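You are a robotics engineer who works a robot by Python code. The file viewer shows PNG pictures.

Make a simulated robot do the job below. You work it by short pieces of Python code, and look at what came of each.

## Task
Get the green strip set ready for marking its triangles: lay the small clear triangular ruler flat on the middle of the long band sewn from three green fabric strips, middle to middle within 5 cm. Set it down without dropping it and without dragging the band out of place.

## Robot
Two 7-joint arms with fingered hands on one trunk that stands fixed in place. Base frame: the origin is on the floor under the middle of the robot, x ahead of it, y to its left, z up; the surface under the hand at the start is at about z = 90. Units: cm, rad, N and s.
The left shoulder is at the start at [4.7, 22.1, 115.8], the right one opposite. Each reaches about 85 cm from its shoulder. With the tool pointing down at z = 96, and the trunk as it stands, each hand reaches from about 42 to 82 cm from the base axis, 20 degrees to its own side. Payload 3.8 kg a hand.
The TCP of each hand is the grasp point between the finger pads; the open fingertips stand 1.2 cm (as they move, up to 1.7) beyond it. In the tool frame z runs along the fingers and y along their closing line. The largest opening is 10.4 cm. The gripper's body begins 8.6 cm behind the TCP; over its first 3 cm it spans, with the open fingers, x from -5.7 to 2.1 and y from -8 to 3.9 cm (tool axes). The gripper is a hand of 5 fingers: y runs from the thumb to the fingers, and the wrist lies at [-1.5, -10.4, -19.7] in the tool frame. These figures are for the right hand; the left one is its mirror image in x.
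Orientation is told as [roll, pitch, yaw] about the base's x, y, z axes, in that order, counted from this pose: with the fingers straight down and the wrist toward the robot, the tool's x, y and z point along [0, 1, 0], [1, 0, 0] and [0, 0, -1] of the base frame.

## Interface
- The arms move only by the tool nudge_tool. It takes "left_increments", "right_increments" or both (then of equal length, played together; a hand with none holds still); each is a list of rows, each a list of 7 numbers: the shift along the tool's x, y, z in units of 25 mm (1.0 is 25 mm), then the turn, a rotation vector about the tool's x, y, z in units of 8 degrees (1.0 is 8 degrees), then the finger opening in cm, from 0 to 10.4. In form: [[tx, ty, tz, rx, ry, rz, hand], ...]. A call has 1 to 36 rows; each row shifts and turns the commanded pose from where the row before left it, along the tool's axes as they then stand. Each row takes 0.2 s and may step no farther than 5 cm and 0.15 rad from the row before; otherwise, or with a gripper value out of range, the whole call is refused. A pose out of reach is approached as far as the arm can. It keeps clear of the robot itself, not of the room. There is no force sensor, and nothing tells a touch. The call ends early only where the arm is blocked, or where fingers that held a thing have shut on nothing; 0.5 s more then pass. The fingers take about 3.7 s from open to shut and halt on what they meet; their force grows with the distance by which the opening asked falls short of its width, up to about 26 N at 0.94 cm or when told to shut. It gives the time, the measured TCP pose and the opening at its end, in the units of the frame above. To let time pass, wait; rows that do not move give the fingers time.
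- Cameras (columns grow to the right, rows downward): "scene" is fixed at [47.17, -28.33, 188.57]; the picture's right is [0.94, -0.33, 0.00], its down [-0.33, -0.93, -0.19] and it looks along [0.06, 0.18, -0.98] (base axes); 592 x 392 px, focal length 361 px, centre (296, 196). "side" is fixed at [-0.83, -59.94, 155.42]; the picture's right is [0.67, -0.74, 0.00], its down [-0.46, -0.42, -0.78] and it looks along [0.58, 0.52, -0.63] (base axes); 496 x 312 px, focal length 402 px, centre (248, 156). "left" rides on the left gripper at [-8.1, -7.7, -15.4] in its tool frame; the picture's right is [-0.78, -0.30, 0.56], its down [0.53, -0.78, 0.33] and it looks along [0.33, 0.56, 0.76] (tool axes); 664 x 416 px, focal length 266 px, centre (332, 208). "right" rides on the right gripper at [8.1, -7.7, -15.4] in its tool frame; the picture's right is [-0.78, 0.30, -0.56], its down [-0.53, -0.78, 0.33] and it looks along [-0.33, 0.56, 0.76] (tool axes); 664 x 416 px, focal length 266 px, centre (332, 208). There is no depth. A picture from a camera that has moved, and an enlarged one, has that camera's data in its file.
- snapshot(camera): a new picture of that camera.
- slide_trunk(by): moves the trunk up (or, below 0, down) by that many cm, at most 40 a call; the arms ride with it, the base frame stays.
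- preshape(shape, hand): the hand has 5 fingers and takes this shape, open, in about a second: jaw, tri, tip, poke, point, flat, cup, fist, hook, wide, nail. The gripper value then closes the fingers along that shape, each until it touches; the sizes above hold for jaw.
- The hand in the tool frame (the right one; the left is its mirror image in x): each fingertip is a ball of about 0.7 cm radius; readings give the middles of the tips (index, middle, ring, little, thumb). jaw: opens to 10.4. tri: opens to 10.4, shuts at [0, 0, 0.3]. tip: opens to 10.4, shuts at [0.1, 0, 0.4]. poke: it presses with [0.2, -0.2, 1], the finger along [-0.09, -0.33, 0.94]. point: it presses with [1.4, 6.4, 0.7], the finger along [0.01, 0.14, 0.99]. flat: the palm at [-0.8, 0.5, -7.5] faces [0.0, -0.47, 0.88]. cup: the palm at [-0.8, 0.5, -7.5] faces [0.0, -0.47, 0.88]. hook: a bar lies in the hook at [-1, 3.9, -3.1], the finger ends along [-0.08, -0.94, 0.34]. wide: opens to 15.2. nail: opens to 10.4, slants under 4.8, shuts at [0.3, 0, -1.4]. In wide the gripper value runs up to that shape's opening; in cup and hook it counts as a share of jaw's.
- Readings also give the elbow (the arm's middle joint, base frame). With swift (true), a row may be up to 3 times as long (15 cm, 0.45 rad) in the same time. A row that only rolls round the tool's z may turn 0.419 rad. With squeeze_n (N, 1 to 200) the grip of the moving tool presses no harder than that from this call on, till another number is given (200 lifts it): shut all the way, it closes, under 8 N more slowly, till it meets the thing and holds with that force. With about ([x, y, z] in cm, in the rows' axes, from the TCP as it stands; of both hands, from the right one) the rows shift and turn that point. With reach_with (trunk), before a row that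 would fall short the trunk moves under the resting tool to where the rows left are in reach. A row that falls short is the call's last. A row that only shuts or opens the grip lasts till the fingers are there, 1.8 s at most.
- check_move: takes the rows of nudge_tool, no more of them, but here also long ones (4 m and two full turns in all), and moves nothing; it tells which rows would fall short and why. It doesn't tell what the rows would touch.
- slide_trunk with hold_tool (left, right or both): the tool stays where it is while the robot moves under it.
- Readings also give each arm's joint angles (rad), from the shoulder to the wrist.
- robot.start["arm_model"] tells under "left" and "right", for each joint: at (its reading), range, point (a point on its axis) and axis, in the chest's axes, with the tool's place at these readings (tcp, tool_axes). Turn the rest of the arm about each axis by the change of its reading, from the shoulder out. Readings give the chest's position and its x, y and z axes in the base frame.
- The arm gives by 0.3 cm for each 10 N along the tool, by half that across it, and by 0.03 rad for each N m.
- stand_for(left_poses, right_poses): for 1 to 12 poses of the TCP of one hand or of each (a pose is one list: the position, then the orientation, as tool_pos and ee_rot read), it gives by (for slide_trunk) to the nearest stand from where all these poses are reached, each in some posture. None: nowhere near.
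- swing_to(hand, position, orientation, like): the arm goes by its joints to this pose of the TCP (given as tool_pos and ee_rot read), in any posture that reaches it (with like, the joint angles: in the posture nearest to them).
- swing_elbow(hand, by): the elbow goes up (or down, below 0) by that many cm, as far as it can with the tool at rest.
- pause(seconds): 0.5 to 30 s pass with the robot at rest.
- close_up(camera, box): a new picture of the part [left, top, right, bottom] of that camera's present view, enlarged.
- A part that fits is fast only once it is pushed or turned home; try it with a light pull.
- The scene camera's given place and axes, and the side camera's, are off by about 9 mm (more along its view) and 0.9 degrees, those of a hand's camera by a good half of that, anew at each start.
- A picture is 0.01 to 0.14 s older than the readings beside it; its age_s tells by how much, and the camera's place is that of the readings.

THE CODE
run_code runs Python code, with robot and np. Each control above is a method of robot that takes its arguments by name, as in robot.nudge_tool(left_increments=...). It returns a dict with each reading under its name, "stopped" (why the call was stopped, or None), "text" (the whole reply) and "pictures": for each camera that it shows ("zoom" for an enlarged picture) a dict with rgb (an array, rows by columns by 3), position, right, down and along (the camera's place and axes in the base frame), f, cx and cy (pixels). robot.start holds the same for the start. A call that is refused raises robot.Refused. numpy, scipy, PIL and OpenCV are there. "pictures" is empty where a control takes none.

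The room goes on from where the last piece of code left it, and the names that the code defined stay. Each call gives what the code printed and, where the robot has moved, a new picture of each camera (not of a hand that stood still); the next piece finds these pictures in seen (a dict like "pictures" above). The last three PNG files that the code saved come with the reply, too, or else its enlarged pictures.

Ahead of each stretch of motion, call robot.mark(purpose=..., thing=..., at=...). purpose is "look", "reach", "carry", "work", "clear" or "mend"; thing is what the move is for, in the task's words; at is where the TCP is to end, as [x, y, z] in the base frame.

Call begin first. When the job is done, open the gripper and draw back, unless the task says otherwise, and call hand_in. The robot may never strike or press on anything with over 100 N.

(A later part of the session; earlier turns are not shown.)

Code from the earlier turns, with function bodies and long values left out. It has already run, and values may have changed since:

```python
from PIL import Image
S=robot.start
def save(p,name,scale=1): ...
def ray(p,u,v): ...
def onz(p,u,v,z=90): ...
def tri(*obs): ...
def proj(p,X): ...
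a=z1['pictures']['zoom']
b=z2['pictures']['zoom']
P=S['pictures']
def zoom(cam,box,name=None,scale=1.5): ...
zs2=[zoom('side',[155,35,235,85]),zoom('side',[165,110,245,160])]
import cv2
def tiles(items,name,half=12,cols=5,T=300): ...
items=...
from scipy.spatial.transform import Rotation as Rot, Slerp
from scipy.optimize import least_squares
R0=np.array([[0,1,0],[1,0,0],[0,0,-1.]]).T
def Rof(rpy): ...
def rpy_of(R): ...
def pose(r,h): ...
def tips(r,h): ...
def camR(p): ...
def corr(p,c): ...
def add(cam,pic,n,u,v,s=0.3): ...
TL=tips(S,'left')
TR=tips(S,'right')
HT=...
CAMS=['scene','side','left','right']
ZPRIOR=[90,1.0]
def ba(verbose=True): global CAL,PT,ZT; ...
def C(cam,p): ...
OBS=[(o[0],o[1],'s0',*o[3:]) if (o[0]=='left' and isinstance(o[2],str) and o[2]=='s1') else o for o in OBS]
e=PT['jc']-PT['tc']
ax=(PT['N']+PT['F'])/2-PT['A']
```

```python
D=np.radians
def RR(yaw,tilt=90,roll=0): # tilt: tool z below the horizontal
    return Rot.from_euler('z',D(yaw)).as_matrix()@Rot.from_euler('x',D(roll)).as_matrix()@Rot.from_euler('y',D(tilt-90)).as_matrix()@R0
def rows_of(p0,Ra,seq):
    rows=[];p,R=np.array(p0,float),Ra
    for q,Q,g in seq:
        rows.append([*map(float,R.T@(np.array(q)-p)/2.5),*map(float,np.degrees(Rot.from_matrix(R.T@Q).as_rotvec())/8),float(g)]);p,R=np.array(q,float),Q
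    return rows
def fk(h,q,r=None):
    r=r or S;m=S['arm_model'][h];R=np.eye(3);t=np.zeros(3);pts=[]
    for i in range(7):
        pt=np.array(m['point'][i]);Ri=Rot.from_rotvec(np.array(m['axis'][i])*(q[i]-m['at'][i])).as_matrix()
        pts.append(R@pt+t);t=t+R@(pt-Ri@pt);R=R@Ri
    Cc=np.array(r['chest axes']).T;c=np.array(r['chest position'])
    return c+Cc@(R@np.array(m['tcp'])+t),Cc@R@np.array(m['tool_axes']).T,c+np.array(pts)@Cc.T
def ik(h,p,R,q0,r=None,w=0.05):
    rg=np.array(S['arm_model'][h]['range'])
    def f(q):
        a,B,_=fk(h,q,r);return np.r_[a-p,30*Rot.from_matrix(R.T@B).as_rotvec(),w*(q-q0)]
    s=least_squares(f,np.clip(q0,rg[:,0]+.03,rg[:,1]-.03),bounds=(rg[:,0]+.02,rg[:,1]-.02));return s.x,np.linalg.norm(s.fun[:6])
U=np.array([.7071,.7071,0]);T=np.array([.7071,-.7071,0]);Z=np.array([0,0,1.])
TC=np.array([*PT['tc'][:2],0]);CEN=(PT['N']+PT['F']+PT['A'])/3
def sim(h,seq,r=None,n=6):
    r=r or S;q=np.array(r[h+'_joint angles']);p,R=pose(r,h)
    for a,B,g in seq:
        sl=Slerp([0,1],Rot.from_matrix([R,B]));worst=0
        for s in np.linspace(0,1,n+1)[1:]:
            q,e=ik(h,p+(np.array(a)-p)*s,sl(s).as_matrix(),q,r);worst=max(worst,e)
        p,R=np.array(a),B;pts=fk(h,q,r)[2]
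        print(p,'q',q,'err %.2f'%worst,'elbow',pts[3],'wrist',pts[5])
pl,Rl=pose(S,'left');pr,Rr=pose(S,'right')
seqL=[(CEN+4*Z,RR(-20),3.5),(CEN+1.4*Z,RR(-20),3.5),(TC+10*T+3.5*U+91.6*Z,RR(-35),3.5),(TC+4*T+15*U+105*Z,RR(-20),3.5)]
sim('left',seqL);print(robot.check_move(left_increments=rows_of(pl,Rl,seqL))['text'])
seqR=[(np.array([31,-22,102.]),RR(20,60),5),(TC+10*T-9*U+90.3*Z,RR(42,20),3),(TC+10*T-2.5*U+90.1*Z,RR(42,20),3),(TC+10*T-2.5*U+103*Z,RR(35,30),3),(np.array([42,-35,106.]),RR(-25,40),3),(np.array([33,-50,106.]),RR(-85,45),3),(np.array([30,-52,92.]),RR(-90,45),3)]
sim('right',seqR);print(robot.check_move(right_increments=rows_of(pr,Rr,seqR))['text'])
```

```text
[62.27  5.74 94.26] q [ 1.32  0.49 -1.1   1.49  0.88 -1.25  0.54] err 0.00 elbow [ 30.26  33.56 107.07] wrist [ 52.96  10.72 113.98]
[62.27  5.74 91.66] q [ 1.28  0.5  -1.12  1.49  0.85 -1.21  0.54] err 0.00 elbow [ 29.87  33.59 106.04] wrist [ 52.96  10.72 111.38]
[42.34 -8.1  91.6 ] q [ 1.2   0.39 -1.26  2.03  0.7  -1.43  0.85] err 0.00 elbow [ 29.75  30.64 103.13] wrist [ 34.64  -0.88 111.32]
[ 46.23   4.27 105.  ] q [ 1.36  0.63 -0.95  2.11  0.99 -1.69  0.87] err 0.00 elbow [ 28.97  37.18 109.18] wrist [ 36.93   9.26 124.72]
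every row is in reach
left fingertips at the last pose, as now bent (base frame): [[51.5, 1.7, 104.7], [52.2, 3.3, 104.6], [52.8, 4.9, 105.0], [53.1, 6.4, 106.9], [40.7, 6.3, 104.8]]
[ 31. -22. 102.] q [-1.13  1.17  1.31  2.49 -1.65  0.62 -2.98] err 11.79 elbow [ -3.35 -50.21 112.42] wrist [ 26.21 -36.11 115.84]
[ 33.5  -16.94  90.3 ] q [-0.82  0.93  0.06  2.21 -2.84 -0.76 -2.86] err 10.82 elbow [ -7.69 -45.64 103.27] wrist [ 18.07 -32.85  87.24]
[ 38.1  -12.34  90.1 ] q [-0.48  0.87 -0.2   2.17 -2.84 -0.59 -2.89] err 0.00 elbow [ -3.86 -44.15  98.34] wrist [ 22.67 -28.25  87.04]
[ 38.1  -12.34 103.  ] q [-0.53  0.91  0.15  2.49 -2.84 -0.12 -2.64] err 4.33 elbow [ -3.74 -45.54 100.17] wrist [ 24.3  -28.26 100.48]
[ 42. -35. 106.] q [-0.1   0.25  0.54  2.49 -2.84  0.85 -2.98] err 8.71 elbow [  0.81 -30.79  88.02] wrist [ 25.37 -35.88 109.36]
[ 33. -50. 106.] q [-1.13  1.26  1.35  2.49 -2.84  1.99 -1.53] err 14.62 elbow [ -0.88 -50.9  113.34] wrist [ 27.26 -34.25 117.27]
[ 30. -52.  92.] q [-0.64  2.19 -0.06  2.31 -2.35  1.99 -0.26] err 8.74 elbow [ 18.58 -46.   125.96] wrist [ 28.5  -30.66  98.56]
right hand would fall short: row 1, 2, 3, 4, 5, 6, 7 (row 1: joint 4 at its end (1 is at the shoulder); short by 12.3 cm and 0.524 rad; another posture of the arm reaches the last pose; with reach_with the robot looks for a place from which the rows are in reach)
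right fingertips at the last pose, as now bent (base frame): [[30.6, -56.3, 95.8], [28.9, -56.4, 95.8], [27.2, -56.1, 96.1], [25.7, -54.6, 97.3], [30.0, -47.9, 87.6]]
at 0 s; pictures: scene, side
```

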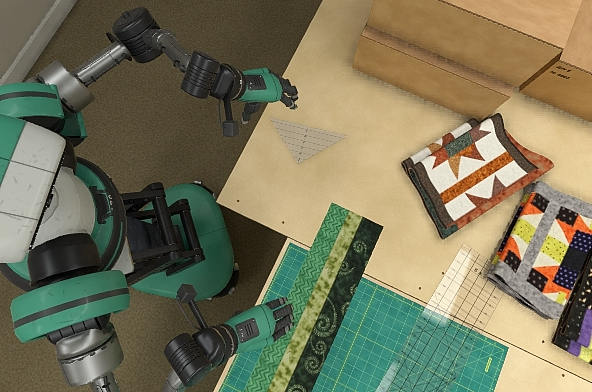

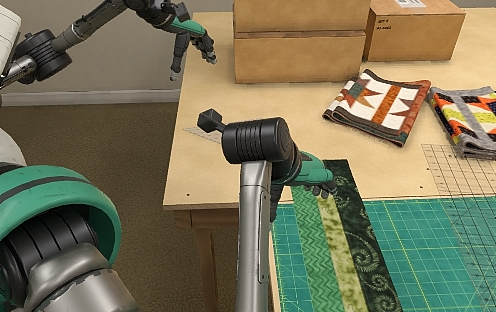

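```python
rng=np.random.default_rng(0)
rg=np.array(S['arm_model']['right']['range'])
def withdz(r,dz):
    r2=dict(r);r2['chest position']=list(np.array(r['chest position'])+[0,0,dz]);return r2
for dz in(0,10):
  r=withdz(S,dz)
  for nm,p,R in[('pinch',TC+10*T-2.5*U+90.1*Z,RR(42,22)),('lift',TC+12*T+3*U+99*Z,RR(25,35)),('place90',[30,-52,92],RR(-90,45)),('place70',[28,-52,92],RR(-70,45)),('place45',[26,-54,92],RR(-45,45))]:
    sols=[]
    for k in range(25):
        q,e=ik('right',np.array(p,float),R,rng.uniform(rg[:,0],rg[:,1]),r,w=0.01)
        if e<0.05 and q[5]>0 and abs(q[2])<2: sols.append(q)
    sols.sort(key=lambda q:q[1]);print(dz,nm)
    for q in sols[::max(1,len(sols)//4)]: print('   ',q,fk('right',q,r)[2][3])
```

```text
0 pinch
    [-0.47 -0.07  0.23  2.19 -1.2   0.98  1.41] [ -9.35 -20.72  90.1 ]
    [-0.49  0.04  0.18  2.19 -1.1   0.88  1.36] [ -9.93 -23.97  90.44]
    [-0.52  0.26  0.1   2.19 -0.86  0.72  1.21] [-10.06 -29.95  91.67]
    [ 0.15  1.34 -0.98  2.19  1.06  0.85 -0.31] [  6.54 -50.02 106.65]
    [ 0.39  1.36 -1.24  2.19  1.11  0.89 -0.34] [  7.91 -50.18 107.56]
    [ 0.82  1.37 -1.7   2.19  1.19  0.96 -0.39] [  9.97 -50.23 108.88]
0 lift
0 place90
    [-0.03 -0.38  0.46  2.31  1.71  1.06 -2.14] [  3.06 -12.53  88.14]
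    [-0.03 -0.38  0.46  2.31  1.71  1.06 -2.14] [  3.06 -12.53  88.14]
    [-0.03 -0.38  0.46  2.31  1.71  1.06 -2.14] [  3.06 -12.53  88.14]
    [-0.33  0.72  0.11  2.31  2.35  1.99 -1.7 ] [ -2.34 -41.65  95.01]
    [-0.33  0.72  0.11  2.31  2.35  1.99 -1.7 ] [ -2.34 -41.65  95.01]
0 place70
0 place45
10 pinch
    [-0.43  0.33 -0.05  1.84 -0.56  0.83  0.81] [ -7.46 -31.6  100.83]
    [-0.31  0.78 -0.43  1.84  0.22  0.76  0.23] [ -1.92 -41.89 105.09]
    [-0.3   0.79 -0.43  1.84  0.24  0.76  0.22] [ -1.78 -42.03 105.18]
    [ 0.92  1.1  -2.    1.84  1.2   1.21 -0.38] [ 15.11 -46.93 113.91]
    [ 0.8   1.12 -1.84  1.84  1.14  1.16 -0.35] [ 13.6  -47.19 113.24]
    [ 0.64  1.13 -1.66  1.84  1.07  1.1  -0.32] [ 11.96 -47.33 112.49]
10 lift
    [-0.45 -0.38  0.07  2.3  -1.9   0.74  1.67] [ -7.69 -11.52 101.45]
    [-0.03  1.02 -0.68  2.3   1.87  0.56 -1.24] [  4.31 -46.07 108.75]
    [ 0.48  1.19 -1.23  2.3   1.91  0.8  -1.12] [ 10.3 -48.2 113.4]
    [ 0.7   1.2  -1.46  2.3   1.93  0.87 -1.08] [ 12.11 -48.39 114.83]
10 place90
    [-0.32  0.43  0.05  2.06  2.12  1.72 -1.57] [ -4.14 -34.5  100.68]
    [-1.13  2.44  0.08  2.06 -2.19  1.8   0.03] [ 27.   -40.89 129.83]
    [-1.12  2.55  0.03  2.06 -2.11  1.72  0.08] [ 28.67 -38.51 130.54]
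10 place70
    [-0.4  -0.38  0.53  2.24  1.84  0.6  -1.83] [ -6.99 -12.73 100.62]
    [-0.4  -0.38  0.53  2.24  1.84  0.6  -1.83] [ -6.99 -12.73 100.62]
    [-0.79  1.27 -0.05  2.24  2.63  1.86 -0.92] [ -0.51 -50.03 118.14]
    [-0.6   1.48 -0.32  2.24  2.81  1.94 -0.73] [  4.39 -51.18 121.19]
    [-1.11  2.16 -0.05  2.24 -2.84  1.95 -0.08] [ 20.88 -46.58 128.27]
    [-1.13  2.35 -0.11  2.24 -2.68  1.89  0.09] [ 24.9  -43.25 129.16]
10 place45
    [-1.13  0.51  0.47  2.22  1.96  0.8  -1.03] [-18.15 -37.56 115.72]
at 0 s; pictures: none, as the robot has not moved
```

```python
def tdist(X):
    d=np.array(X)-TC;t,u,z=d@T,d@U,d[2]
    def box(lo,hi):
        v=np.array([t,u,z]);o=np.maximum(np.maximum(np.array(lo)-v,v-np.array(hi)),0);return np.linalg.norm(o)
    return min(box([0,0,0],[200,120,90]),box([22.2,-200,0],[200,0,90.3]))
HP=[([0,-4,.5],.9),([0,4,.5],.9),([-3,4,0],.9),([-4.3,4,-2],.9),([0,-4,-8],2),([-3.5,0,-9],2.5),([8.1,-7.7,-15.4],3.2),([-4,-10.4,-19.7],5),([1,-10.4,-19.7],5),([-1.5,-6,-14],4.2)]
def clear(q,r=None):
    p,R,pts=fk('right',q,r)
    c=[tdist(p+R@np.array(x))-rad for x,rad in HP]+[tdist(pts[3]+(pts[5]-pts[3])*s)-5 for s in(0,.25,.5,.75)]
    return min(c),int(np.argmin(c))
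q0=np.array(S['right_joint angles'])
for pp,Rp in[(TC+10*T-9*U+90.5*Z,RR(42,22)),(TC+10*T-9*U+93*Z,RR(42,22))]:
  for g in([-0.8,0.9,0.06,2.21,0.3,0.76,0.28],[-0.2,1.3,-0.6,2.21,0.9,0.8,-0.3]):
    q1,e=ik('right',pp,Rp,np.array(g));print('q1',q1,e)
    for s in np.linspace(0,1,9):
        q=q0+(q1-q0)*s;p,R,pts=fk('right',q);print('  ',p,np.degrees(rpy_of(R)),'wrist',pts[5],'clr %.1f %d'%clear(q))
```

```text
q1 [-0.86  0.93  0.1   2.24  0.3   0.72  0.3 ] 2.1292791009522344e-05
   [ 37.25 -34.26 107.65] [0.09 0.11 0.11] wrist [ 26.85 -35.81 127.4 ] clr 14.7 10
   [ 34.91 -26.54 103.39] [26.65 16.96 -4.58] wrist [ 29.07 -36.29 122.66] clr 9.7 2
   [ 32.27 -20.14 102.41] [52.22 41.46 -4.4 ] wrist [ 30.4  -36.56 117.5 ] clr 9.5 3
   [ 30.95 -15.96 103.43] [94.47 68.95 18.04] wrist [ 30.75 -36.59 112.09] clr 12.0 5
   [ 31.47 -14.15 104.45] [-154.     64.79  113.13] wrist [ 30.09 -36.37 106.63] clr 10.5 6
   [ 33.14 -14.17 103.8 ] [-120.97   29.89  130.45] wrist [ 28.43 -35.9  101.33] clr 1.4 6
   [ 34.67 -15.13 100.86] [-102.98   -8.62  129.3 ] wrist [ 25.8  -35.16  96.36] clr 1.3 8
   [ 34.95 -16.2   96.1 ] [-79.52 -46.89 115.29] wrist [ 22.29 -34.17  91.93] clr 2.0 7
   [ 33.5  -16.94  90.5 ] [ -0. -68.  42.] wrist [ 18.01 -32.91  88.2 ] clr 4.4 7
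q1 [-0.3   1.55 -0.69  2.24  1.02  1.07 -0.27] 8.81862508056928e-05
   [ 37.25 -34.26 107.65] [0.09 0.11 0.11] wrist [ 26.85 -35.81 127.4 ] clr 14.7 10
   [ 32.62 -25.04 102.82] [23.57 21.63  3.67] wrist [ 29.95 -34.5  122.92] clr 9.4 2
   [ 26.87 -18.   102.25] [49.73 47.96 12.61] wrist [ 31.96 -33.27 117.78] clr 13.2 3
   [ 23.15 -13.46 104.78] [109.67  71.97  58.07] wrist [ 32.73 -32.26 112.22] clr 15.7 9
   [ 23.04 -11.18 107.83] [-158.78   56.02  136.68] wrist [ 32.2  -31.55 106.52] clr 10.8 8
   [ 26.1  -10.69 108.73] [-132.53   20.64  149.57] wrist [ 30.37 -31.23 100.97] clr 4.9 8
   [ 30.35 -11.59 105.92] [-115.8   -17.47  148.26] wrist [ 27.3  -31.35  95.88] clr 3.1 8
   [ 33.43 -13.69  99.41] [-91.09 -54.67 131.08] wrist [ 23.11 -31.92  91.54] clr 2.5 7
   [ 33.5  -16.94  90.5 ] [ -0. -68.  42.] wrist [ 18.01 -32.91  88.2 ] clr 4.4 7
q1 [-0.93  0.93  0.2   2.32  0.31  0.67  0.32] 6.1524766027292e-05
   [ 37.25 -34.26 107.65] [0.09 0.11 0.11] wrist [ 26.85 -35.81 127.4 ] clr 14.7 10
   [ 34.8  -26.35 103.54] [26.68 16.52 -4.49] wrist [ 28.83 -36.11 122.76] clr 9.9 2
   [ 32.01 -19.82 102.75] [52.34 40.74 -4.35] wrist [ 29.94 -36.24 117.8 ] clr 10.0 3
   [ 30.54 -15.55 104.03] [93.84 68.16 17.23] wrist [ 30.13 -36.18 112.68] clr 12.5 1
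   [ 30.95 -13.72 105.38] [-155.56   65.15  111.32] wrist [ 29.39 -35.93 107.57] clr 11.6 6
   [ 32.6  -13.78 105.11] [-121.3    30.41  129.84] wrist [ 27.74 -35.48 102.66] clr 2.9 6
   [ 34.21 -14.82 102.56] [-103.04   -8.19  128.94] wrist [ 25.24 -34.82  98.12] clr 2.9 8
   [ 34.66 -16.02  98.2 ] [-79.52 -46.62 115.11] wrist [ 21.95 -33.97  94.08] clr 3.5 7
   [ 33.5  -16.94  93.  ] [ -0. -68.  42.] wrist [ 18.01 -32.91  90.7 ] clr 4.4 7
q1 [-0.24  1.66 -0.74  2.32  1.1   1.11 -0.3 ] 0.00012355436996766436
   [ 37.25 -34.26 107.65] [0.09 0.11 0.11] wrist [ 26.85 -35.81 127.4 ] clr 14.7 10
   [ 32.2  -24.76 102.87] [22.77 21.93  4.67] wrist [ 29.83 -34.   123.11] clr 9.7 2
   [ 25.81 -17.67 102.41] [48.3  48.56 14.19] wrist [ 31.69 -32.4  118.18] clr 13.9 5
   [ 21.48 -13.15 105.24] [109.43  72.86  61.61] wrist [ 32.32 -31.17 112.87] clr 16.7 10
   [ 21.04 -10.79 108.79] [-158.2    55.83  141.47] wrist [ 31.7  -30.41 107.46] clr 12.0 8
   [ 24.16 -10.11 110.28] [-133.01   20.06  153.49] wrist [ 29.84 -30.21 102.25] clr 6.6 8
   [ 28.87 -10.89 107.97] [-116.74  -18.24  151.65] wrist [ 26.84 -30.58  97.54] clr 4.8 8
   [ 32.64 -13.13 101.78] [-92.11 -55.48 133.53] wrist [ 22.83 -31.5   93.61] clr 3.8 7
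   [ 33.5  -16.94  93.  ] [ -0. -68.  42.] wrist [ 18.01 -32.91  90.7 ] clr 4.4 7
at 0 s; pictures: none, as the robot has not moved
```

```python
def RU(head,tilt,roll=0): # palm up: z along heading, tilted down; y downward
    return RR(head,tilt)@Rot.from_euler('z',np.pi+D(roll)).as_matrix()
for dz in(0,8,15,21):
  r=withdz(S,dz)
  for nm,p,R in[('pre',TC+10*T-8*U+90.1*Z,RU(45,15)),('pinch',TC+10*T-2.5*U+90.1*Z,RU(45,15)),('lift',TC+12*T+3*U+99*Z,RU(35,25)),('mid',[42,-35,100],RU(-5,35)),('place',[25,-54,92],RU(-45,42))]:
    sols=[]
    for k in range(14):
        g=rng.uniform(rg[:,0],rg[:,1]);g[4]=-2;g[5]=1.2;g[2]*=.6;g[3]=2;g[6]*=.5
        q,e=ik('right',np.array(p,float),R,g,r,w=0.01)
        if e<0.05 and q[5]>0 and q[4]<0 and abs(q[2])<2: sols.append(q)
    sols.sort(key=lambda q:q[4]);print(dz,nm)
    for q in ([sols[0],sols[len(sols)//2],sols[-1]] if sols else []): print('   ',q,fk('right',q,r)[2][3],fk('right',q,r)[2][5])
```

```text
0 pre
0 pinch
0 lift
    [ 0.55  0.47 -0.37  2.43 -2.38  1.99  0.3 ] [ 18.12 -34.33  92.68] [ 31.51 -16.36 116.81]
    [ 1.32  1.08 -1.15  2.43 -1.94  1.38  0.69] [ 20.14 -46.7  110.96] [ 31.51 -16.36 116.81]
    [-0.43  2.34  0.59  2.43 -1.64  0.66  0.87] [ 18.29 -41.96 132.76] [ 31.51 -16.36 116.8 ]
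0 mid
    [ 0.25  0.97  0.23  2.35 -2.04  1.99  0.63] [  9.53 -46.66 100.33] [ 32.   -32.61 119.87]
    [ 1.97  1.65 -1.69  2.35 -1.7   1.47  0.79] [  5.39 -51.54 115.62] [ 32.   -32.61 119.87]
    [ 0.23  2.39 -0.24  2.35 -1.21  0.72  0.7 ] [  5.62 -42.69 136.8 ] [ 32.   -32.61 119.87]
0 place
    [-0.48  0.6   1.04  2.33 -2.21  1.99  0.58] [ -7.   -40.8   96.38] [ 20.64 -47.51 112.96]
    [ 1.46  2.28 -1.54  2.33 -1.71  1.23  0.88] [-11.54 -46.28 119.84] [ 20.64 -47.51 112.96]
    [ 0.38  2.54 -1.03  2.33 -1.18  0.49  0.76] [  0.6  -40.72 138.2 ] [ 20.64 -47.51 112.96]
8 pre
8 pinch
    [ 1.24  1.34 -1.84  2.41 -2.66  0.63  0.71] [ 12.76 -50.   118.9 ] [ 25.47 -22.84 105.3 ]
    [ 0.55  1.33 -1.14  2.41 -2.58  0.7   0.51] [  9.81 -49.91 115.6 ] [ 25.47 -22.84 105.3 ]
    [-0.2   0.97 -0.33  2.41 -2.48  0.94  0.05] [  1.9 -45.8 106.6] [ 25.47 -22.84 105.3 ]
8 lift
    [ 0.54  0.84 -0.65  2.4  -2.35  1.53  0.45] [ 15.21 -42.68 105.59] [ 31.51 -16.36 116.81]
    [-0.66  2.45  0.52  2.4  -2.11  0.56  1.23] [ 23.16 -39.79 138.38] [ 31.51 -16.36 116.8 ]
    [-0.8   2.29  0.66  2.4  -2.08  0.71  1.09] [ 22.75 -42.89 134.24] [ 31.51 -16.36 116.8 ]
8 mid
    [ 0.09  0.6   0.25  2.35 -2.45  1.99  0.35] [  6.57 -39.37 100.08] [ 32.   -32.61 119.87]
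    [ 1.44  1.65 -1.45  2.35 -1.89  1.24  0.85] [  5.37 -51.54 124.  ] [ 32.   -32.61 119.87]
    [ 0.06  2.08 -0.24  2.35 -1.7   0.8   0.97] [  8.58 -48.09 137.09] [ 32.   -32.61 119.87]
8 place
    [-0.18  0.2   0.91  2.27 -2.73  1.99  0.17] [ -2.15 -30.39  96.48] [ 20.64 -47.51 112.96]
    [ 1.67  2.22 -1.92  2.27 -1.96  1.15  0.92] [-10.63 -47.2  123.29] [ 20.64 -47.51 112.96]
    [ 0.05  2.39 -0.98  2.27 -1.62  0.25  1.23] [  7.99 -44.02 143.17] [ 20.64 -47.51 112.96]
15 pre
    [ 0.14  1.37 -0.97  2.3  -2.84  0.47  0.57] [  6.49 -50.32 122.62] [ 21.58 -26.73 105.3 ]
    [-0.54 -0.01  0.16  2.3  -2.51  1.24 -0.98] [-11.06 -22.48 106.07] [ 21.59 -26.73 105.3 ]
    [-0.58  0.54 -0.01  2.3  -2.43  0.92 -0.55] [ -9.35 -37.09 109.8 ] [ 21.59 -26.73 105.3 ]
15 pinch
    [ 0.83  1.23 -1.59  2.23 -2.84  0.56  0.73] [ 12.78 -48.73 121.2 ] [ 25.47 -22.84 105.3 ]
    [-0.39  0.32 -0.1   2.23 -2.57  1.09 -0.58] [ -6.38 -31.18 105.17] [ 25.48 -22.84 105.3 ]
    [-0.35  0.55 -0.21  2.23 -2.54  0.97 -0.38] [ -4.22 -36.96 107.08] [ 25.48 -22.84 105.3 ]
15 lift
    [ 0.08  0.39 -0.35  2.3  -2.74  1.59 -0.01] [  6.07 -32.32 103.29] [ 31.51 -16.36 116.81]
    [ 0.64  0.97 -0.97  2.3  -2.44  1.24  0.55] [ 15.23 -44.95 115.54] [ 31.51 -16.36 116.81]
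    [ 1.42  1.06 -1.78  2.3  -2.36  0.98  0.85] [ 20.76 -46.22 125.58] [ 31.51 -16.36 116.8 ]
15 mid
    [-0.04  0.41  0.24  2.29 -2.68  1.84  0.18] [  3.1  -34.49 104.21] [ 32.01 -32.61 119.87]
    [ 0.92  1.59 -1.18  2.29 -2.08  1.07  0.93] [  7.02 -51.45 130.16] [ 32.   -32.61 119.87]
    [-0.25  1.91 -0.12  2.29 -2.    0.8   1.1 ] [ 10.98 -49.83 138.48] [ 32.   -32.61 119.87]
15 place
    [-0.24  0.12  0.84  2.15 -2.79  1.76  0.14] [ -3.92 -27.81 103.33] [ 20.64 -47.51 112.96]
    [ 0.16  2.06 -1.07  2.15 -2.06  0.41  1.49] [  5.83 -49.17 142.33] [ 20.64 -47.51 112.96]
    [ 0.42  2.01 -1.25  2.15 -2.03  0.51  1.38] [  2.84 -49.81 140.58] [ 20.64 -47.51 112.96]
21 pre
    [-0.    1.19 -0.88  2.1  -2.84  0.42  0.42] [  4.89 -48.41 123.62] [ 21.58 -26.73 105.3 ]
    [-0.49 -0.13  0.2   2.1  -2.52  1.16 -1.18] [ -9.83 -19.07 111.52] [ 21.59 -26.73 105.3 ]
    [-0.53  0.46 -0.07  2.1  -2.42  0.82 -0.69] [ -9.05 -34.86 114.21] [ 21.59 -26.73 105.3 ]
21 pinch
    [ 0.24  1.05 -1.04  2.04 -2.77  0.53  0.39] [  8.08 -46.34 120.46] [ 25.47 -22.84 105.3 ]
    [-0.38  0.22 -0.09  2.04 -2.56  0.98 -0.76] [ -6.61 -28.18 110.41] [ 25.48 -22.84 105.3 ]
    [-0.35  0.41 -0.2   2.04 -2.54  0.88 -0.58] [ -5.18 -33.17 111.46] [ 25.48 -22.84 105.3 ]
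21 lift
    [-0.05  0.28 -0.32  2.19 -2.84  1.43 -0.16] [  2.48 -29.47 108.46] [ 31.51 -16.36 116.81]
    [ 0.06  0.52 -0.46  2.19 -2.73  1.35  0.06] [  5.47 -35.57 110.69] [ 31.51 -16.36 116.81]
    [ 0.58  0.94 -1.06  2.19 -2.56  1.1   0.54] [ 14.47 -44.33 120.18] [ 31.51 -16.36 116.81]
21 mid
    [-0.17  0.57  0.14  2.19 -2.62  1.56  0.31] [  0.38 -38.4  112.73] [ 32.   -32.61 119.87]
    [ 0.32  1.47 -0.72  2.19 -2.25  1.01  0.95] [  7.83 -51.06 132.51] [ 32.   -32.61 119.87]
    [-1.09  1.68  0.63  2.19 -2.22  0.9   1.06] [ 10.18 -51.03 136.27] [ 32.   -32.61 119.87]
21 place
    [-0.25  0.06  0.8   2.01 -2.84  1.58  0.1 ] [ -4.13 -26.16 109.11] [ 20.64 -47.51 112.96]
    [-0.71  0.61  0.58  2.01 -2.43  1.27  0.65] [-10.78 -40.27 119.66] [ 20.64 -47.51 112.96]
    [ 0.79  1.81 -1.63  2.01 -2.19  0.57  1.4 ] [  2.11 -51.26 139.93] [ 20.64 -47.51 112.96]
at 0 s; pictures: none, as the robot has not moved
```

```python
from scipy.interpolate import PchipInterpolator, CubicSpline
from scipy.spatial.transform import RotationSpline
WR=np.array([-1.5,-10.4,-19.7])
def ease(n,a=0.25,b=0.3):
    t=(np.arange(n)+.5)/n;v=np.minimum(1,np.minimum(t/a if a else 1,(1-t)/b if b else 1))*np.ones(n);return np.cumsum(v)/v.sum()
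def path(wps,n,g,off=np.zeros(3),a=.25,b=.3,knots=None):
    X=np.array([np.array(p,float)+R@off for p,R in wps]);Rs=Rot.from_matrix([R for _,R in wps])
    if knots is None:
        d=np.maximum(np.linalg.norm(np.diff([p for p,_ in wps],axis=0),axis=1)/3.5,(Rs[:-1].inv()*Rs[1:]).magnitude()/.15)+1e-6
        knots=np.r_[0,np.cumsum(d)]/d.sum()
    fx=PchipInterpolator(knots,X);fr=Slerp(knots,Rs);out=[]
    gs=g if np.ndim(g) else [g]*n
    for s,gg in zip(np.clip(ease(n,a,b),0,knots[-1]),gs):
        R=fr(s).as_matrix();out.append((fx(s)-R@off,R,gg))
    return out
CMD={h:pose(S,h) for h in('left','right')};last=S
def mk(**seqs):
    kw={}
    for h,sq in seqs.items():
        rows=rows_of(*CMD[h],sq);A=np.array(rows)
        print(h,len(rows),'max step %.2f cm %.3f rad'%(np.linalg.norm(A[:,:3],axis=1).max()*2.5,D(np.linalg.norm(A[:,3:6],axis=1).max()*8)))
        kw[h+'_increments']=rows
    return kw
def show(r,hs=('left','right')):
    print('t',r['clock'],'stopped',r['stopped'],'chest',r['chest position'])
    for h in hs:
        p,R=pose(r,h);print(h,p,'err',p-CMD[h][0],'rot err',np.degrees(Rot.from_matrix(R@CMD[h][1].T).as_rotvec()),'gap',r[h+'_finger_gap'],'\n  q',r[h+'_joint angles'],'elbow',r[h+'_elbow'],'\n  tips',r[h+'_fingertips'])
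def go(opts={},**seqs):
    global last
    last=robot.nudge_tool(**mk(**seqs),**opts)
    for h,sq in seqs.items(): CMD[h]=(np.array(sq[-1][0],float),sq[-1][1])
    show(last,list(seqs))
    if last['stopped']: print(last['text'])
    return last
AX=ax/np.linalg.norm(ax);AX[2]=0
LP=np.array([*(CEN+0.6*AX)[:2],0])
L1=path([CMD['left'],(LP+95.2*Z,RR(-24))],18,6.0)
Rlook=RR(-105);R1=path([CMD['right'],(np.array([31,-32,124.])-Rlook@WR,Rlook)],18,10.4,off=WR)
sim('right',R1[2::3],n=2)
print(robot.check_move(**mk(left=L1,right=R1))['text'])
```

```text
[ 37.69 -35.38 107.41] q [-0.14  1.25  0.83  2.39 -1.86  1.69 -2.47] err 0.00 elbow [  4.77 -50.58 108.35] wrist [ 27.15 -35.39 127.15]
[ 37.8  -38.59 106.7 ] q [-0.17  1.29  0.8   2.39 -2.02  1.81 -2.14] err 0.00 elbow [  4.92 -50.86 109.51] wrist [ 28.03 -34.59 126.43]
[ 36.29 -41.37 105.93] q [-0.22  1.35  0.79  2.38 -2.11  1.99 -1.77] err 0.00 elbow [  5.19 -51.14 110.99] wrist [ 28.98 -33.74 125.65]
[ 33.51 -42.83 105.16] q [-1.13  1.38  1.58  2.39 -2.02  1.99 -1.35] err 2.26 elbow [  2.33 -51.44 115.08] wrist [ 29.1  -34.4  123.89]
[ 30.72 -42.74 104.52] q [-1.13  1.28  1.51  2.42 -2.01  1.99 -1.08] err 6.76 elbow [ -0.51 -51.01 113.93] wrist [ 27.94 -36.2  121.38]
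[ 29.76 -42.43 104.3 ] q [-1.13  1.25  1.48  2.43 -2.    1.99 -0.98] err 8.21 elbow [ -1.23 -50.85 113.62] wrist [ 27.63 -36.57 120.54]
left 18 max step 1.46 cm 0.032 rad
right 18 max step 1.19 cm 0.140 rad
right hand would fall short: row 12, 13, 14, 15, 16, 17 (row 12: joint 1, 6 at its end (1 is at the shoulder); short by 0.9 cm and 0.122 rad; another posture of the arm reaches the last pose; with reach_with the robot looks for a place from which the rows are in reach)
left fingertips at the last pose, as now bent (base frame): [[67.6, 3.4, 94.9], [68.4, 4.9, 94.8], [69.2, 6.4, 95.2], [69.5, 7.9, 97.1], [57.2, 8.7, 95.0]]
right fingertips at the last pose, as now bent (base frame): [[28.8, -48.2, 103.9], [27.2, -47.8, 103.8], [25.5, -47.4, 104.2], [24.1, -46.8, 106.1], [31.3, -36.7, 104.1]]
at 0 s; pictures: scene, side
```

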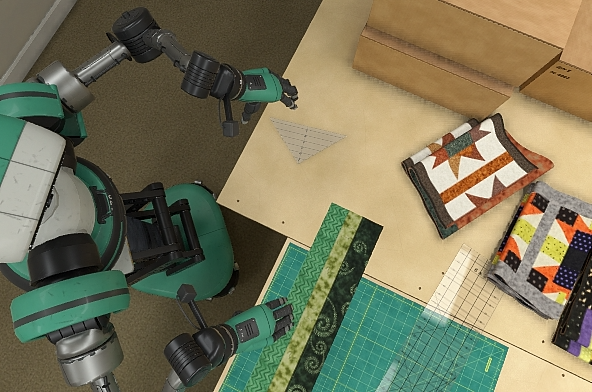

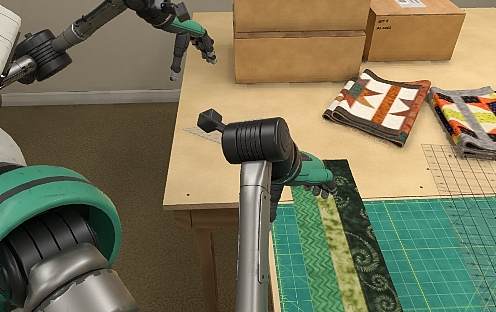

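```python
poly=np.array([(336,190),(365,172),(410,159),(440,166),(480,195),(565,266),(610,262),(664,270),(664,416),(497,416),(490,382),(432,300),(370,330),(305,358),(290,340),(310,310),(352,283),(372,245),(385,230),(350,212)],np.int32)
free=np.ones((416,664),np.uint8);cv2.fillPoly(free,[poly],0);free=np.pad(free,600)
SDF=cv2.distanceTransform(free,cv2.DIST_L2,5)-cv2.distanceTransform(1-free,cv2.DIST_L2,5)
from scipy.ndimage import map_coordinates
Mc=Rr.T@camR(P['right']);pc=Rr.T@(np.array(P['right']['position'])-pr)
def rcam(p,R):
    M=R@Mc;return dict(position=p+R@pc,right=M[:,0],down=M[:,1],along=M[:,2],f=265.9,cx=332,cy=208)
def vis(p,R,X):
    c=rcam(p,R)
    if (X-c['position'])@c['along']<5: return -600
    uv=proj(c,X);return float(map_coordinates(SDF,[[uv[1]+600],[uv[0]+600]],order=1,mode='nearest')[0])
bd=onz(C('right',P['right']),332,415,ZT)-PT['b1'];bd[2]=0;bd/=np.linalg.norm(bd);print(bd)
ends=[PT[k]+bd*L for k in('b1','b2') for L in(90,112)]
r14=withdz(S,14)
qs,e=ik('right',pr,Rr,q0,r14);print('start',qs,e)
qe,e=ik('right',TC+10*T-8*U+90.5*Z,RU(45,18),np.array([-.4,1,-.2,2.3,-2.5,.8,0]),r14);print('end',qe,e)
for qa in(q0,qs):
  for s in(.3,.5,.7):
    qm=qa+(qe-qa)*s
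    def f(q):
        p,R,_=fk('right',q,r14);return np.r_[(q-qm)*[1.5,1.5,1.5,2,1,1,.6],[.05*max(0,15-vis(p,R,X)) for X in ends]]
    best=None
    for k in range(6):
        g=qm+rng.normal(0,.3,7);g[5]=1.8
        o=least_squares(f,np.clip(g,rg[:,0]+.11,rg[:,1]-.11),bounds=(rg[:,0]+.1,rg[:,1]-.1),diff_step=1e-3)
        if best is None or o.cost<best.cost: best=o
    p,R,pts=fk('right',best.x,r14);print(s,'cost %.2f'%best.cost,best.x,p,np.degrees(rpy_of(R)),'wr',pts[5],[proj(rcam(p,R),X).round() for X in ends[1::2]])
```

```text
[-0.7  -0.71  0.  ]
start [-0.44  0.94  0.67  2.48 -2.18  1.39 -2.71] 0.00012556808954805517
end [-0.48  1.03 -0.21  2.36 -2.51  0.76 -0.02] 2.3999028799467265e-05
0.3 cost 0.14 [-0.37  1.11  0.52  2.3  -2.14  1.76 -1.51] [ 35.04 -37.98 103.39] [  4.9   23.39 -68.31] wr [ 31.41 -37.45 125.46] [array([648., 253.]), array([649., 179.])]
0.5 cost 0.12 [-0.37  1.24  0.31  2.34 -2.26  1.64 -1.31] [ 35.33 -35.59  99.61] [  3.93  18.28 -68.32] wr [ 31.29 -33.12 121.47] [array([649., 252.]), array([643., 181.])]
0.7 cost 0.21 [-0.46  1.26  0.07  2.3  -2.41  1.57 -0.96] [ 30.19 -35.6   90.88] [ -0.72  17.71 -84.52] wr [ 28.57 -31.79 112.86] [array([649., 138.]), array([637.,  60.])]
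0.3 cost 0.17 [-0.53  1.    0.44  2.38 -2.39  1.68 -1.52] [ 31.42 -37.13  96.9 ] [  1.83  19.65 -67.22] wr [ 28.22 -34.98 118.93] [array([649., 253.]), array([647., 178.])]
0.5 cost 0.19 [-0.49  1.14  0.27  2.34 -2.38  1.61 -1.39] [ 31.45 -35.48  94.5 ] [ -0.83  19.83 -67.24] wr [ 29.13 -33.06 116.62] [array([649., 253.]), array([649., 179.])]
0.7 cost 0.26 [-0.53  1.18  0.07  2.29 -2.52  1.56 -0.97] [ 28.29 -36.53  88.27] [ -1.29  16.22 -85.87] wr [ 26.92 -32.1  110.16] [array([650., 126.]), array([635.,  46.])]
at 0 s; pictures: none, as the robot has not moved
```

```python
for pp,e in[([35.5,-37,103.5],[4,22,-78])]:
    Rlook=Rof(D(e));R1=path([CMD['right'],(np.array(pp),Rlook)],15,10.4,off=WR)
    L1=path([CMD['left'],(LP+95.2*Z,RR(-24))],15,6.0)
    sim('right',R1[2::3],n=2);print([proj(rcam(np.array(pp),Rlook),X).round() for X in ends],[vis(np.array(pp),Rlook,PT[k]+bd*L) for k in('b1','b2') for L in(65,80,112)])
    print(robot.check_move(**mk(left=L1,right=R1))['text'])
```

```text
[ 37.42 -34.98 107.2 ] q [-0.14  1.25  0.82  2.38 -1.82  1.69 -2.45] err 0.00 elbow [  4.84 -50.61 108.48] wrist [ 27.42 -35.63 127.2 ]
[ 37.28 -36.5  106.  ] q [-0.16  1.3   0.79  2.35 -1.87  1.79 -2.09] err 0.00 elbow [  5.15 -50.92 109.81] wrist [ 28.86 -35.53 126.71]
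[ 36.6  -37.29 104.8 ] q [-0.17  1.36  0.75  2.31 -1.84  1.9  -1.71] err 0.00 elbow [  5.59 -51.17 111.23] wrist [ 30.34 -35.42 126.2 ]
[ 35.78 -37.22 103.81] q [-0.18  1.42  0.71  2.27 -1.76  1.97 -1.34] err 0.00 elbow [  6.08 -51.34 112.64] wrist [ 31.71 -35.33 125.73]
[ 35.5 -37.  103.5] q [-0.21  1.44  0.72  2.26 -1.71  1.99 -1.21] err 0.00 elbow [  6.22 -51.4  113.31] wrist [ 32.2  -35.29 125.56]
[array([572., 197.]), array([633., 194.]), array([565., 116.]), array([626., 124.])] [-9.985701560974121, 32.865577697753906, 31.072330474853516, 67.03770446777344, 96.17047119140625, 37.761478424072266]
left 15 max step 1.76 cm 0.038 rad
right 15 max step 0.67 cm 0.130 rad
every row is in reach
left fingertips at the last pose, as now bent (base frame): [[67.7, 3.4, 95.0], [68.5, 4.9, 94.9], [69.2, 6.4, 95.3], [69.6, 7.9, 97.2], [57.2, 8.7, 95.1]]
right fingertips at the last pose, as now bent (base frame): [[37.2, -42.0, 101.1], [35.5, -42.4, 100.8], [33.9, -42.8, 101.1], [32.4, -43.6, 102.8], [34.3, -31.5, 105.5]]
at 0 s; pictures: scene, side
```

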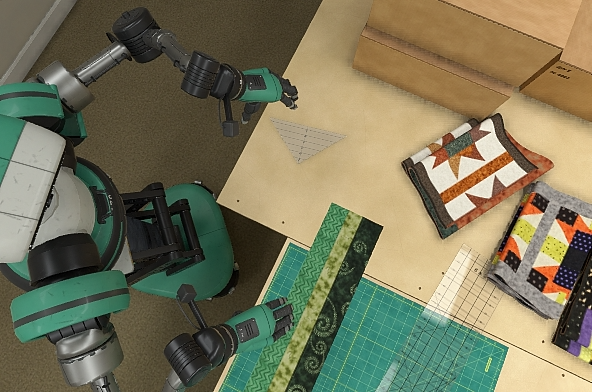

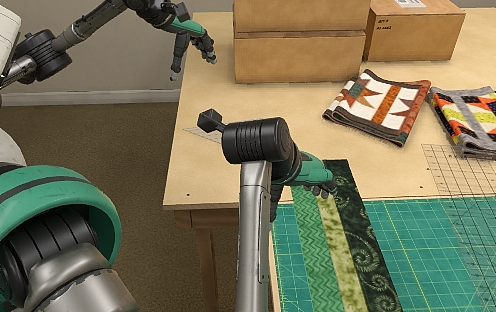

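```python
Rlook=Rof(D([4,20,-76]));R1=path([CMD['right'],(np.array([35,-37,103.3]),Rlook)],15,4.5,off=WR)
print(robot.check_move(**mk(left=L1,right=R1))['text'].split('\n')[0])
robot.mark(purpose='reach',thing='small clear triangular ruler',at=[float(v) for v in L1[-1][0]])
last=robot.preshape(shape='tri',hand='right');show(last,['right'])
r1=go(left=L1,right=R1)
```

```text
left 15 max step 1.76 cm 0.038 rad
right 15 max step 0.66 cm 0.127 rad
every row is in reach
t 0.9 stopped None chest [0.79, -0.09, 116.31]
right [ 37.26 -34.2  107.67] err [-0.01  0.    0.  ] rot err [-0.    0.   -0.11] gap 10.21 
  q [-0.122, 1.23, 0.833, 2.391, -1.782, 1.66, -2.59] elbow [4.53, -50.54, 108.27] 
  tips [[0.85, 5.83, 0.37], [-0.91, 5.96, 0.42], [-2.41, -0.82, -5.02], [-3.56, -0.95, -5.64], [-0.02, -5.92, 0.28]]
left 15 max step 1.76 cm 0.038 rad
right 15 max step 0.66 cm 0.127 rad
t 4.2 stopped None chest [0.8, -0.1, 116.3]
left [62.67  6.27 95.36] err [0.07 0.03 0.16] rot err [-0.02 -0.05  0.05] gap 5.99 
  q [1.33, 0.496, -1.065, 1.466, 0.941, -1.248, 0.428] elbow [30.3, 33.74, 107.36] 
  tips [[-0.64, 3.7, 0.43], [1.12, 3.72, 0.4], [2.7, 3.79, 0.0], [4.19, 4.0, -1.22], [-0.04, -3.81, 0.34]]
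right [ 35.05 -37.12 103.18] err [ 0.05 -0.12 -0.12] rot err [-0.07  0.03 -0.19] gap 4.27 
  q [-0.155, 1.408, 0.675, 2.295, -1.756, 2.019, -1.237] elbow [6.24, -51.3, 112.3] 
  tips [[0.94, 2.94, 0.36], [-0.89, 2.94, 0.33], [-2.54, -0.72, -5.49], [-3.63, -0.82, -6.19], [0.03, -2.98, 0.32]]
at 4 s; pictures: scene, right, left, side
```

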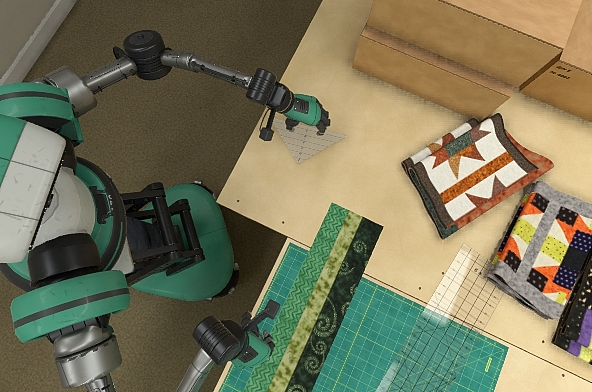

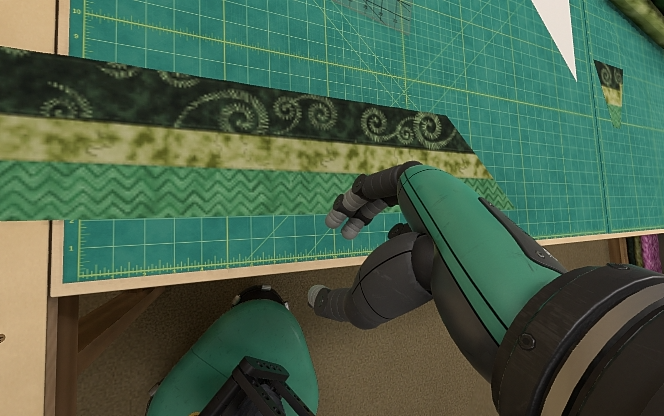

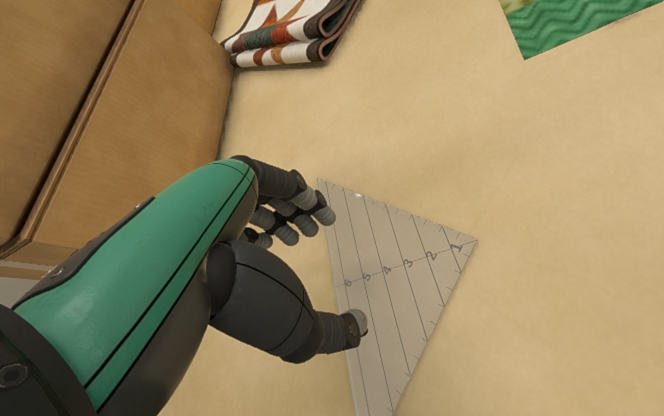

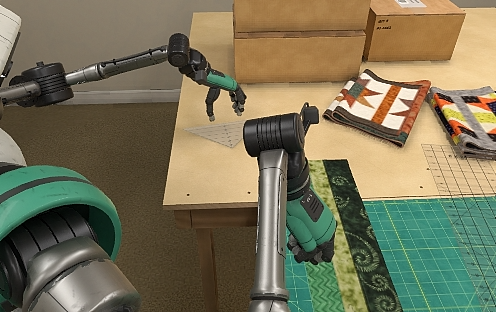

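```python
P0=P;P=dict(seen);P1=P
items=[('e2','right',445,115),('e1','right',514,209),('mc','right',63,283),('jc','right',51,297),('s1','right',2,338),('A','left',478,240),('F','left',317,178),('b1','left',524,60),('A','side',231,148),('N','side',183,129)]
tiles(items,'t.png')
zb=zoom('right',[400,50,664,240],'bandend.png',1.6)
```

```text
at 4 s; pictures: t.png, bandend.png
```

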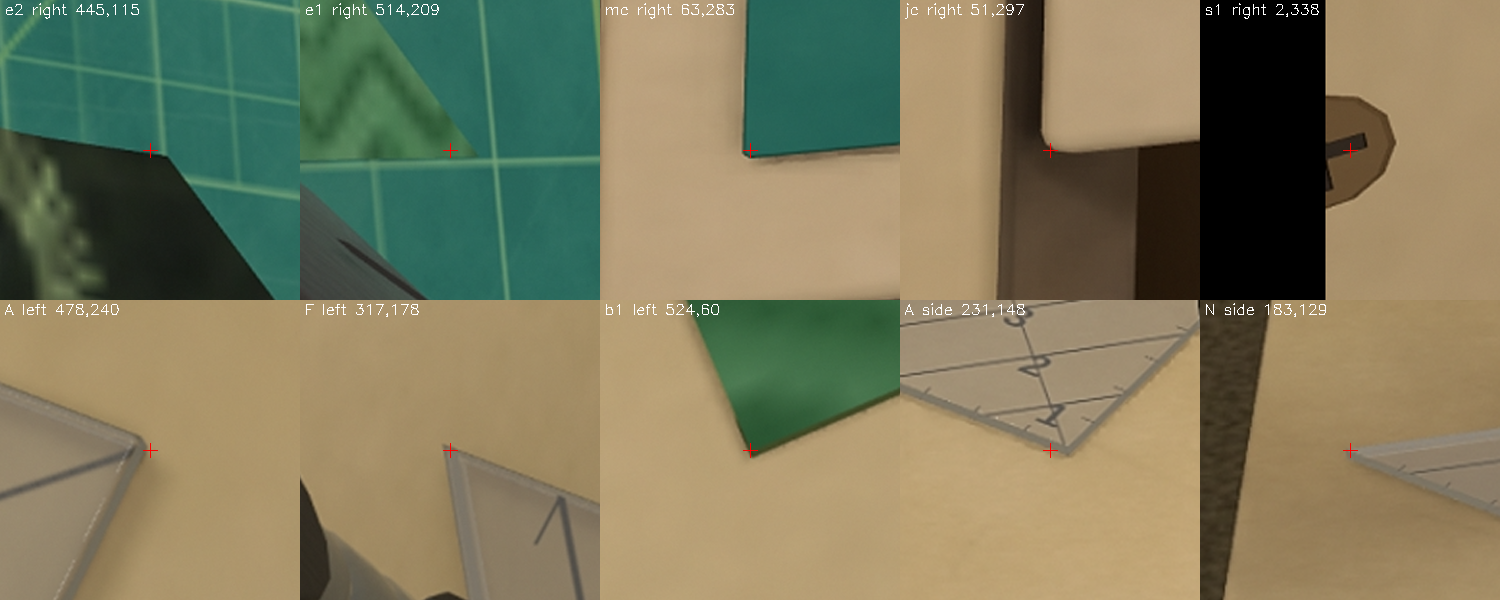

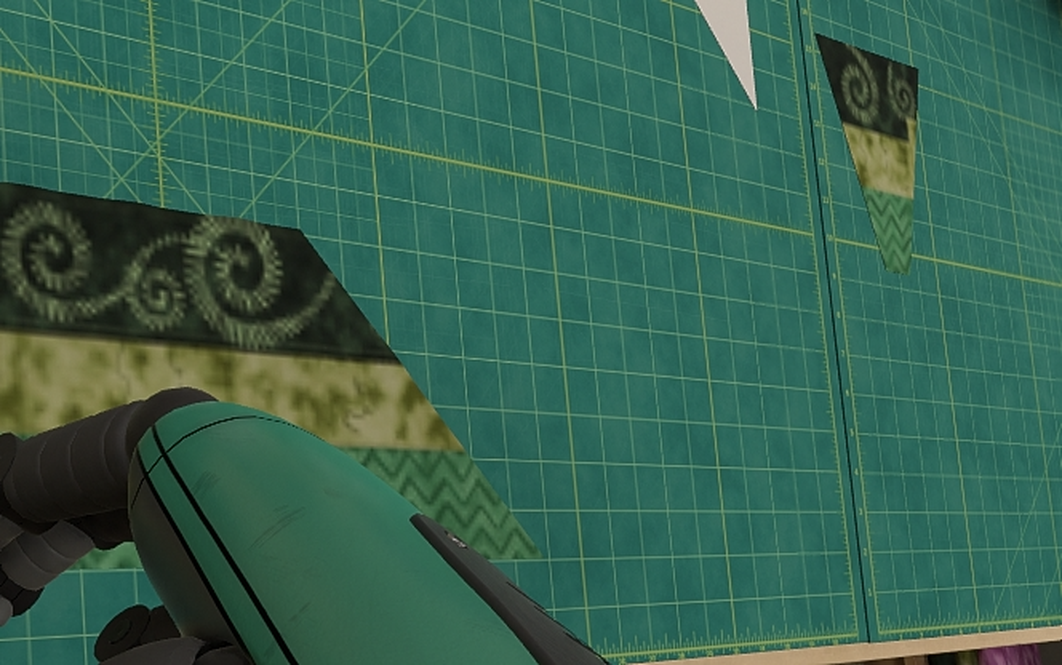

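```python
for n,c,u,v in[('e2','right',446.4,115.5),('e1','right',516.3,209.55),('mc','right',62.5,283.55),('s1','right',-0.1,338.2),('A','left',477.1,239.85),('F','left',316.5,177.8),('b1','left',524.1,60.55),('A','side',232.35,147.6)]: add(c,P[c],n,u,v,0.6)
HT['e1']=(0.15,0.2);HT['e2']=(0.15,0.2)
s=ba()
Q=np.array([PT[k][:2] for k in('b1','b2','e2','e1')]);m=cv2.moments(Q.astype(np.float32))
BM=np.array([m['m10']/m['m00'],m['m01']/m['m00'],0]);print('band centroid',BM,'lens',np.linalg.norm(Q[0]-Q[3]),np.linalg.norm(Q[1]-Q[2]))
tu=lambda X:np.array([(np.array(X)-TC)@T,(np.array(X)-TC)@U,X[2]])
for k in PT: print(k,tu(PT[k]))
print(tu(BM))
```

```text
cost 14.707472345519623 zt 89.77254681020625 0.12065892036477273 maxres 1.809955071219284
scene [ 0.07 -0.24 -0.73] [ 0.72  0.3  -0.02]
side [-0.01  0.2  -0.17] [-0.36 -0.1  -0.1 ]
left [-0.01 -0.01  1.  ] [ 0.49 -0.43  0.19]
right [-0.1  -0.19 -0.95] [-0.2  -0.09  0.48]
A [58.09 -0.62 90.06] [0.09 0.08 0.12]
F [74.5   2.59 90.09] [0.13 0.09 0.13]
N [54.88 15.6  90.07] [0.11 0.11 0.13]
b1 [ 63.39 -14.23  89.88] [0.09 0.07 0.12]
b2 [ 74.57 -25.42  89.84] [0.13 0.08 0.14]
e1 [  8.94 -68.43  89.92] [0.33 0.37 0.23]
e2 [ 30.3  -69.01  89.92] [0.15 0.32 0.23]
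jc [ 48.5  -19.38  89.76] [0.1  0.07 0.19]
mc [ 48.68 -20.81  89.95] [0.08 0.06 0.16]
s0 [38.74 -5.17 89.77] [0.08 0.1  0.12]
s1 [ 48.66 -15.07  89.77] [0.07 0.07 0.12]
tc [32.82 -3.35 89.77] [0.1  0.12 0.13]
band centroid [ 44.11 -44.07   0.  ] lens 76.8241595482709 62.12277905094906
A [15.85 19.92 90.06]
F [25.18 33.8  90.09]
N [ 2.11 29.13 90.07]
b1 [29.22 14.05 89.88]
b2 [45.04 14.04 89.84]
e1 [ 29.04 -62.78  89.92]
e2 [ 44.55 -48.08  89.92]
jc [22.33 -0.12 89.76]
mc [23.47 -1.   89.95]
s0 [ 5.38  3.03 89.77]
s1 [19.4   3.03 89.77]
tc [-0.09  0.13 89.77]
[ 36.68 -20.68   0.  ]
at 4 s; pictures: none, as the robot has not moved
```

```python
robot.mark(purpose='reach',thing='small clear triangular ruler',at=[float(v) for v in LP+91.3*Z])
last=robot.slide_trunk(by=14,hold_tool='both');show(last);print(last['text'])
```

```text
t 7.0 stopped None chest [-2.38, -0.06, 130.52]
left [62.65  6.23 95.31] err [ 0.05 -0.01  0.11] rot err [0.02 0.05 0.05] gap 5.99 
  q [1.084, 0.382, -1.192, 1.143, 0.878, -0.909, 0.337] elbow [26.56, 30.35, 117.66] 
  tips [[-0.64, 3.7, 0.43], [1.12, 3.72, 0.4], [2.7, 3.79, 0.0], [4.19, 4.0, -1.22], [-0.04, -3.81, 0.34]]
right [ 34.88 -36.98 103.08] err [-0.12  0.02 -0.22] rot err [-0.07  0.03 -0.07] gap 4.27 
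  q [-0.41, 1.456, 0.297, 2.227, -2.035, 1.588, -1.159] elbow [3.13, -51.16, 126.8] 
  tips [[0.94, 2.94, 0.36], [-0.89, 2.94, 0.33], [-2.54, -0.72, -5.49], [-3.63, -0.82, -6.19], [0.03, -2.98, 0.32]]
clock: 7.0
left_tool_pos: [62.65, 6.23, 95.31]
left_ee_rot: [0.0, 0.001, -0.418]
left_finger_gap: 5.99
left_shape: jaw
left_fingertips: [[-0.64, 3.7, 0.43], [1.12, 3.72, 0.4], [2.7, 3.79, 0.0], [4.19, 4.0, -1.22], [-0.04, -3.81, 0.34]]
left_joint angles: [1.084, 0.382, -1.192, 1.143, 0.878, -0.909, 0.337]
left_elbow: [26.56, 30.35, 117.66]
right_tool_pos: [34.88, -36.98, 103.08]
right_ee_rot: [0.069, 0.348, -1.328]
right_finger_gap: 4.27
right_shape: tri
right_fingertips: [[0.94, 2.94, 0.36], [-0.89, 2.94, 0.33], [-2.54, -0.72, -5.49], [-3.63, -0.82, -6.19], [0.03, -2.98, 0.32]]
right_joint angles: [-0.41, 1.456, 0.297, 2.227, -2.035, 1.588, -1.159]
right_elbow: [3.13, -51.16, 126.8]
trunk travel left (down, up): [-37.5, 8.1]
chest position: [-2.38, -0.06, 130.52]
chest axes: [[0.9998, 0.0, -0.0189], [0.0, 1.0, 0.0001], [0.0189, -0.0001, 0.9998]]
at 7 s; pictures: scene, side
```

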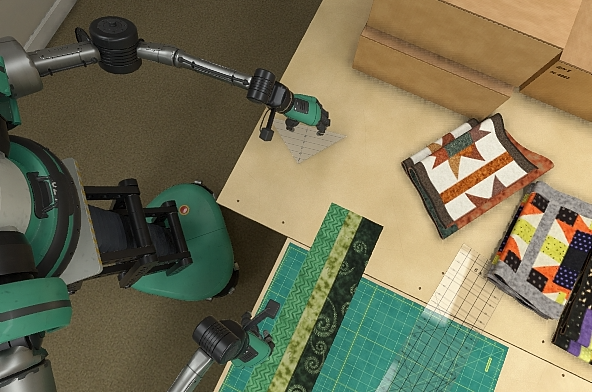

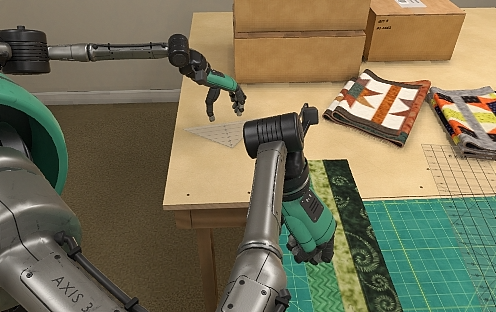

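```python
def W(t,u,z): return TC+t*T+u*U+z*Z
route=[(W(12,-12,97),RU(55,55),4.3),(W(10,-8,90.3),RU(45,18),4.3),(W(10,-2.5,90.1),RU(45,18),4.3),(W(11,-2.5,98),RU(40,22),4.3),(W(24,-12,100),RU(-5,30),4.3),(W(30,-22.3,99),RU(-45,40),4.3),(W(30,-22.3,92),RU(-45,42),4.3),(W(26,-22.3,92),RU(-45,60),4.3)]
sim('right',route,last)
print(robot.check_move(**mk(right=route))['text'].split('\n')[0])
CEN=(PT['N']+PT['F']+PT['A'])/3;LP=np.array([*(CEN+0.6*AX)[:2],0]);print(LP,tu(LP))
L2=path([CMD['left'],(LP+91.0*Z,RR(-24))],6,6.0,a=.2,b=.7)
r2=go(left=L2)
```

```text
[ 32.8  -20.48  97.  ] q [-1.01  2.11  0.58  2.31 -1.71  1.05  0.22] err 0.00 elbow [ 16.92 -46.36 136.87] wrist [ 29.98 -21.87 119.15]
[ 34.21 -16.23  90.3 ] q [-1.13  1.99  0.27  2.3  -2.84  0.35  1.08] err 3.05 elbow [ 14.36 -48.47 133.04] wrist [ 23.27 -27.64 109.13]
[ 38.1  -12.34  90.1 ] q [-1.13  2.37  0.35  2.22 -2.84  0.35  1.44] err 4.26 elbow [ 22.44 -41.84 136.74] wrist [ 28.   -22.76 110.48]
[ 38.81 -13.05  98.  ] q [-0.97  2.36  0.35  2.35 -2.71  0.47  1.46] err 3.14 elbow [ 21.02 -42.08 139.82] wrist [ 26.82 -21.14 115.07]
[ 41.28 -28.96 100.  ] q [-0.68  2.28  0.15  2.31 -2.2   0.66  1.63] err 0.00 elbow [ 16.28 -44.09 143.3 ] wrist [ 29.59 -26.43 118.91]
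[ 38.24 -40.49  99.  ] q [-0.58  2.18  0.03  2.13 -1.73  0.79  1.7 ] err 0.00 elbow [ 13.4  -46.14 142.6 ] wrist [ 33.37 -33.48 119.68]
[ 38.24 -40.49  92.  ] q [-0.89  2.21  0.14  2.   -1.83  0.67  1.79] err 0.00 elbow [ 17.3  -45.43 139.02] wrist [ 33.88 -33.99 112.96]
[ 35.41 -37.66  92.  ] q [-0.9   2.07  0.25  1.93 -1.33  0.82  1.29] err 0.00 elbow [ 15.05 -47.38 137.12] wrist [ 35.9  -36.01 114.31]
right 8 max step 17.82 cm 0.863 rad
every row is in reach
[62.82  6.35  0.  ] [14.26 28.2   0.  ]
left 6 max step 1.27 cm 0.000 rad
t 8.5 stopped None chest [-2.43, 0.01, 130.53]
left [63.02  6.41 91.52] err [0.2  0.06 0.52] rot err [-0.29 -0.37  0.16] gap 5.99 
  q [1.04, 0.337, -1.197, 1.038, 0.862, -0.819, 0.298] elbow [26.67, 29.33, 116.55] 
  tips [[-0.64, 3.7, 0.43], [1.12, 3.72, 0.4], [2.7, 3.79, 0.0], [4.19, 4.0, -1.22], [-0.04, -3.81, 0.34]]
at 8 s; pictures: scene, left, side
```

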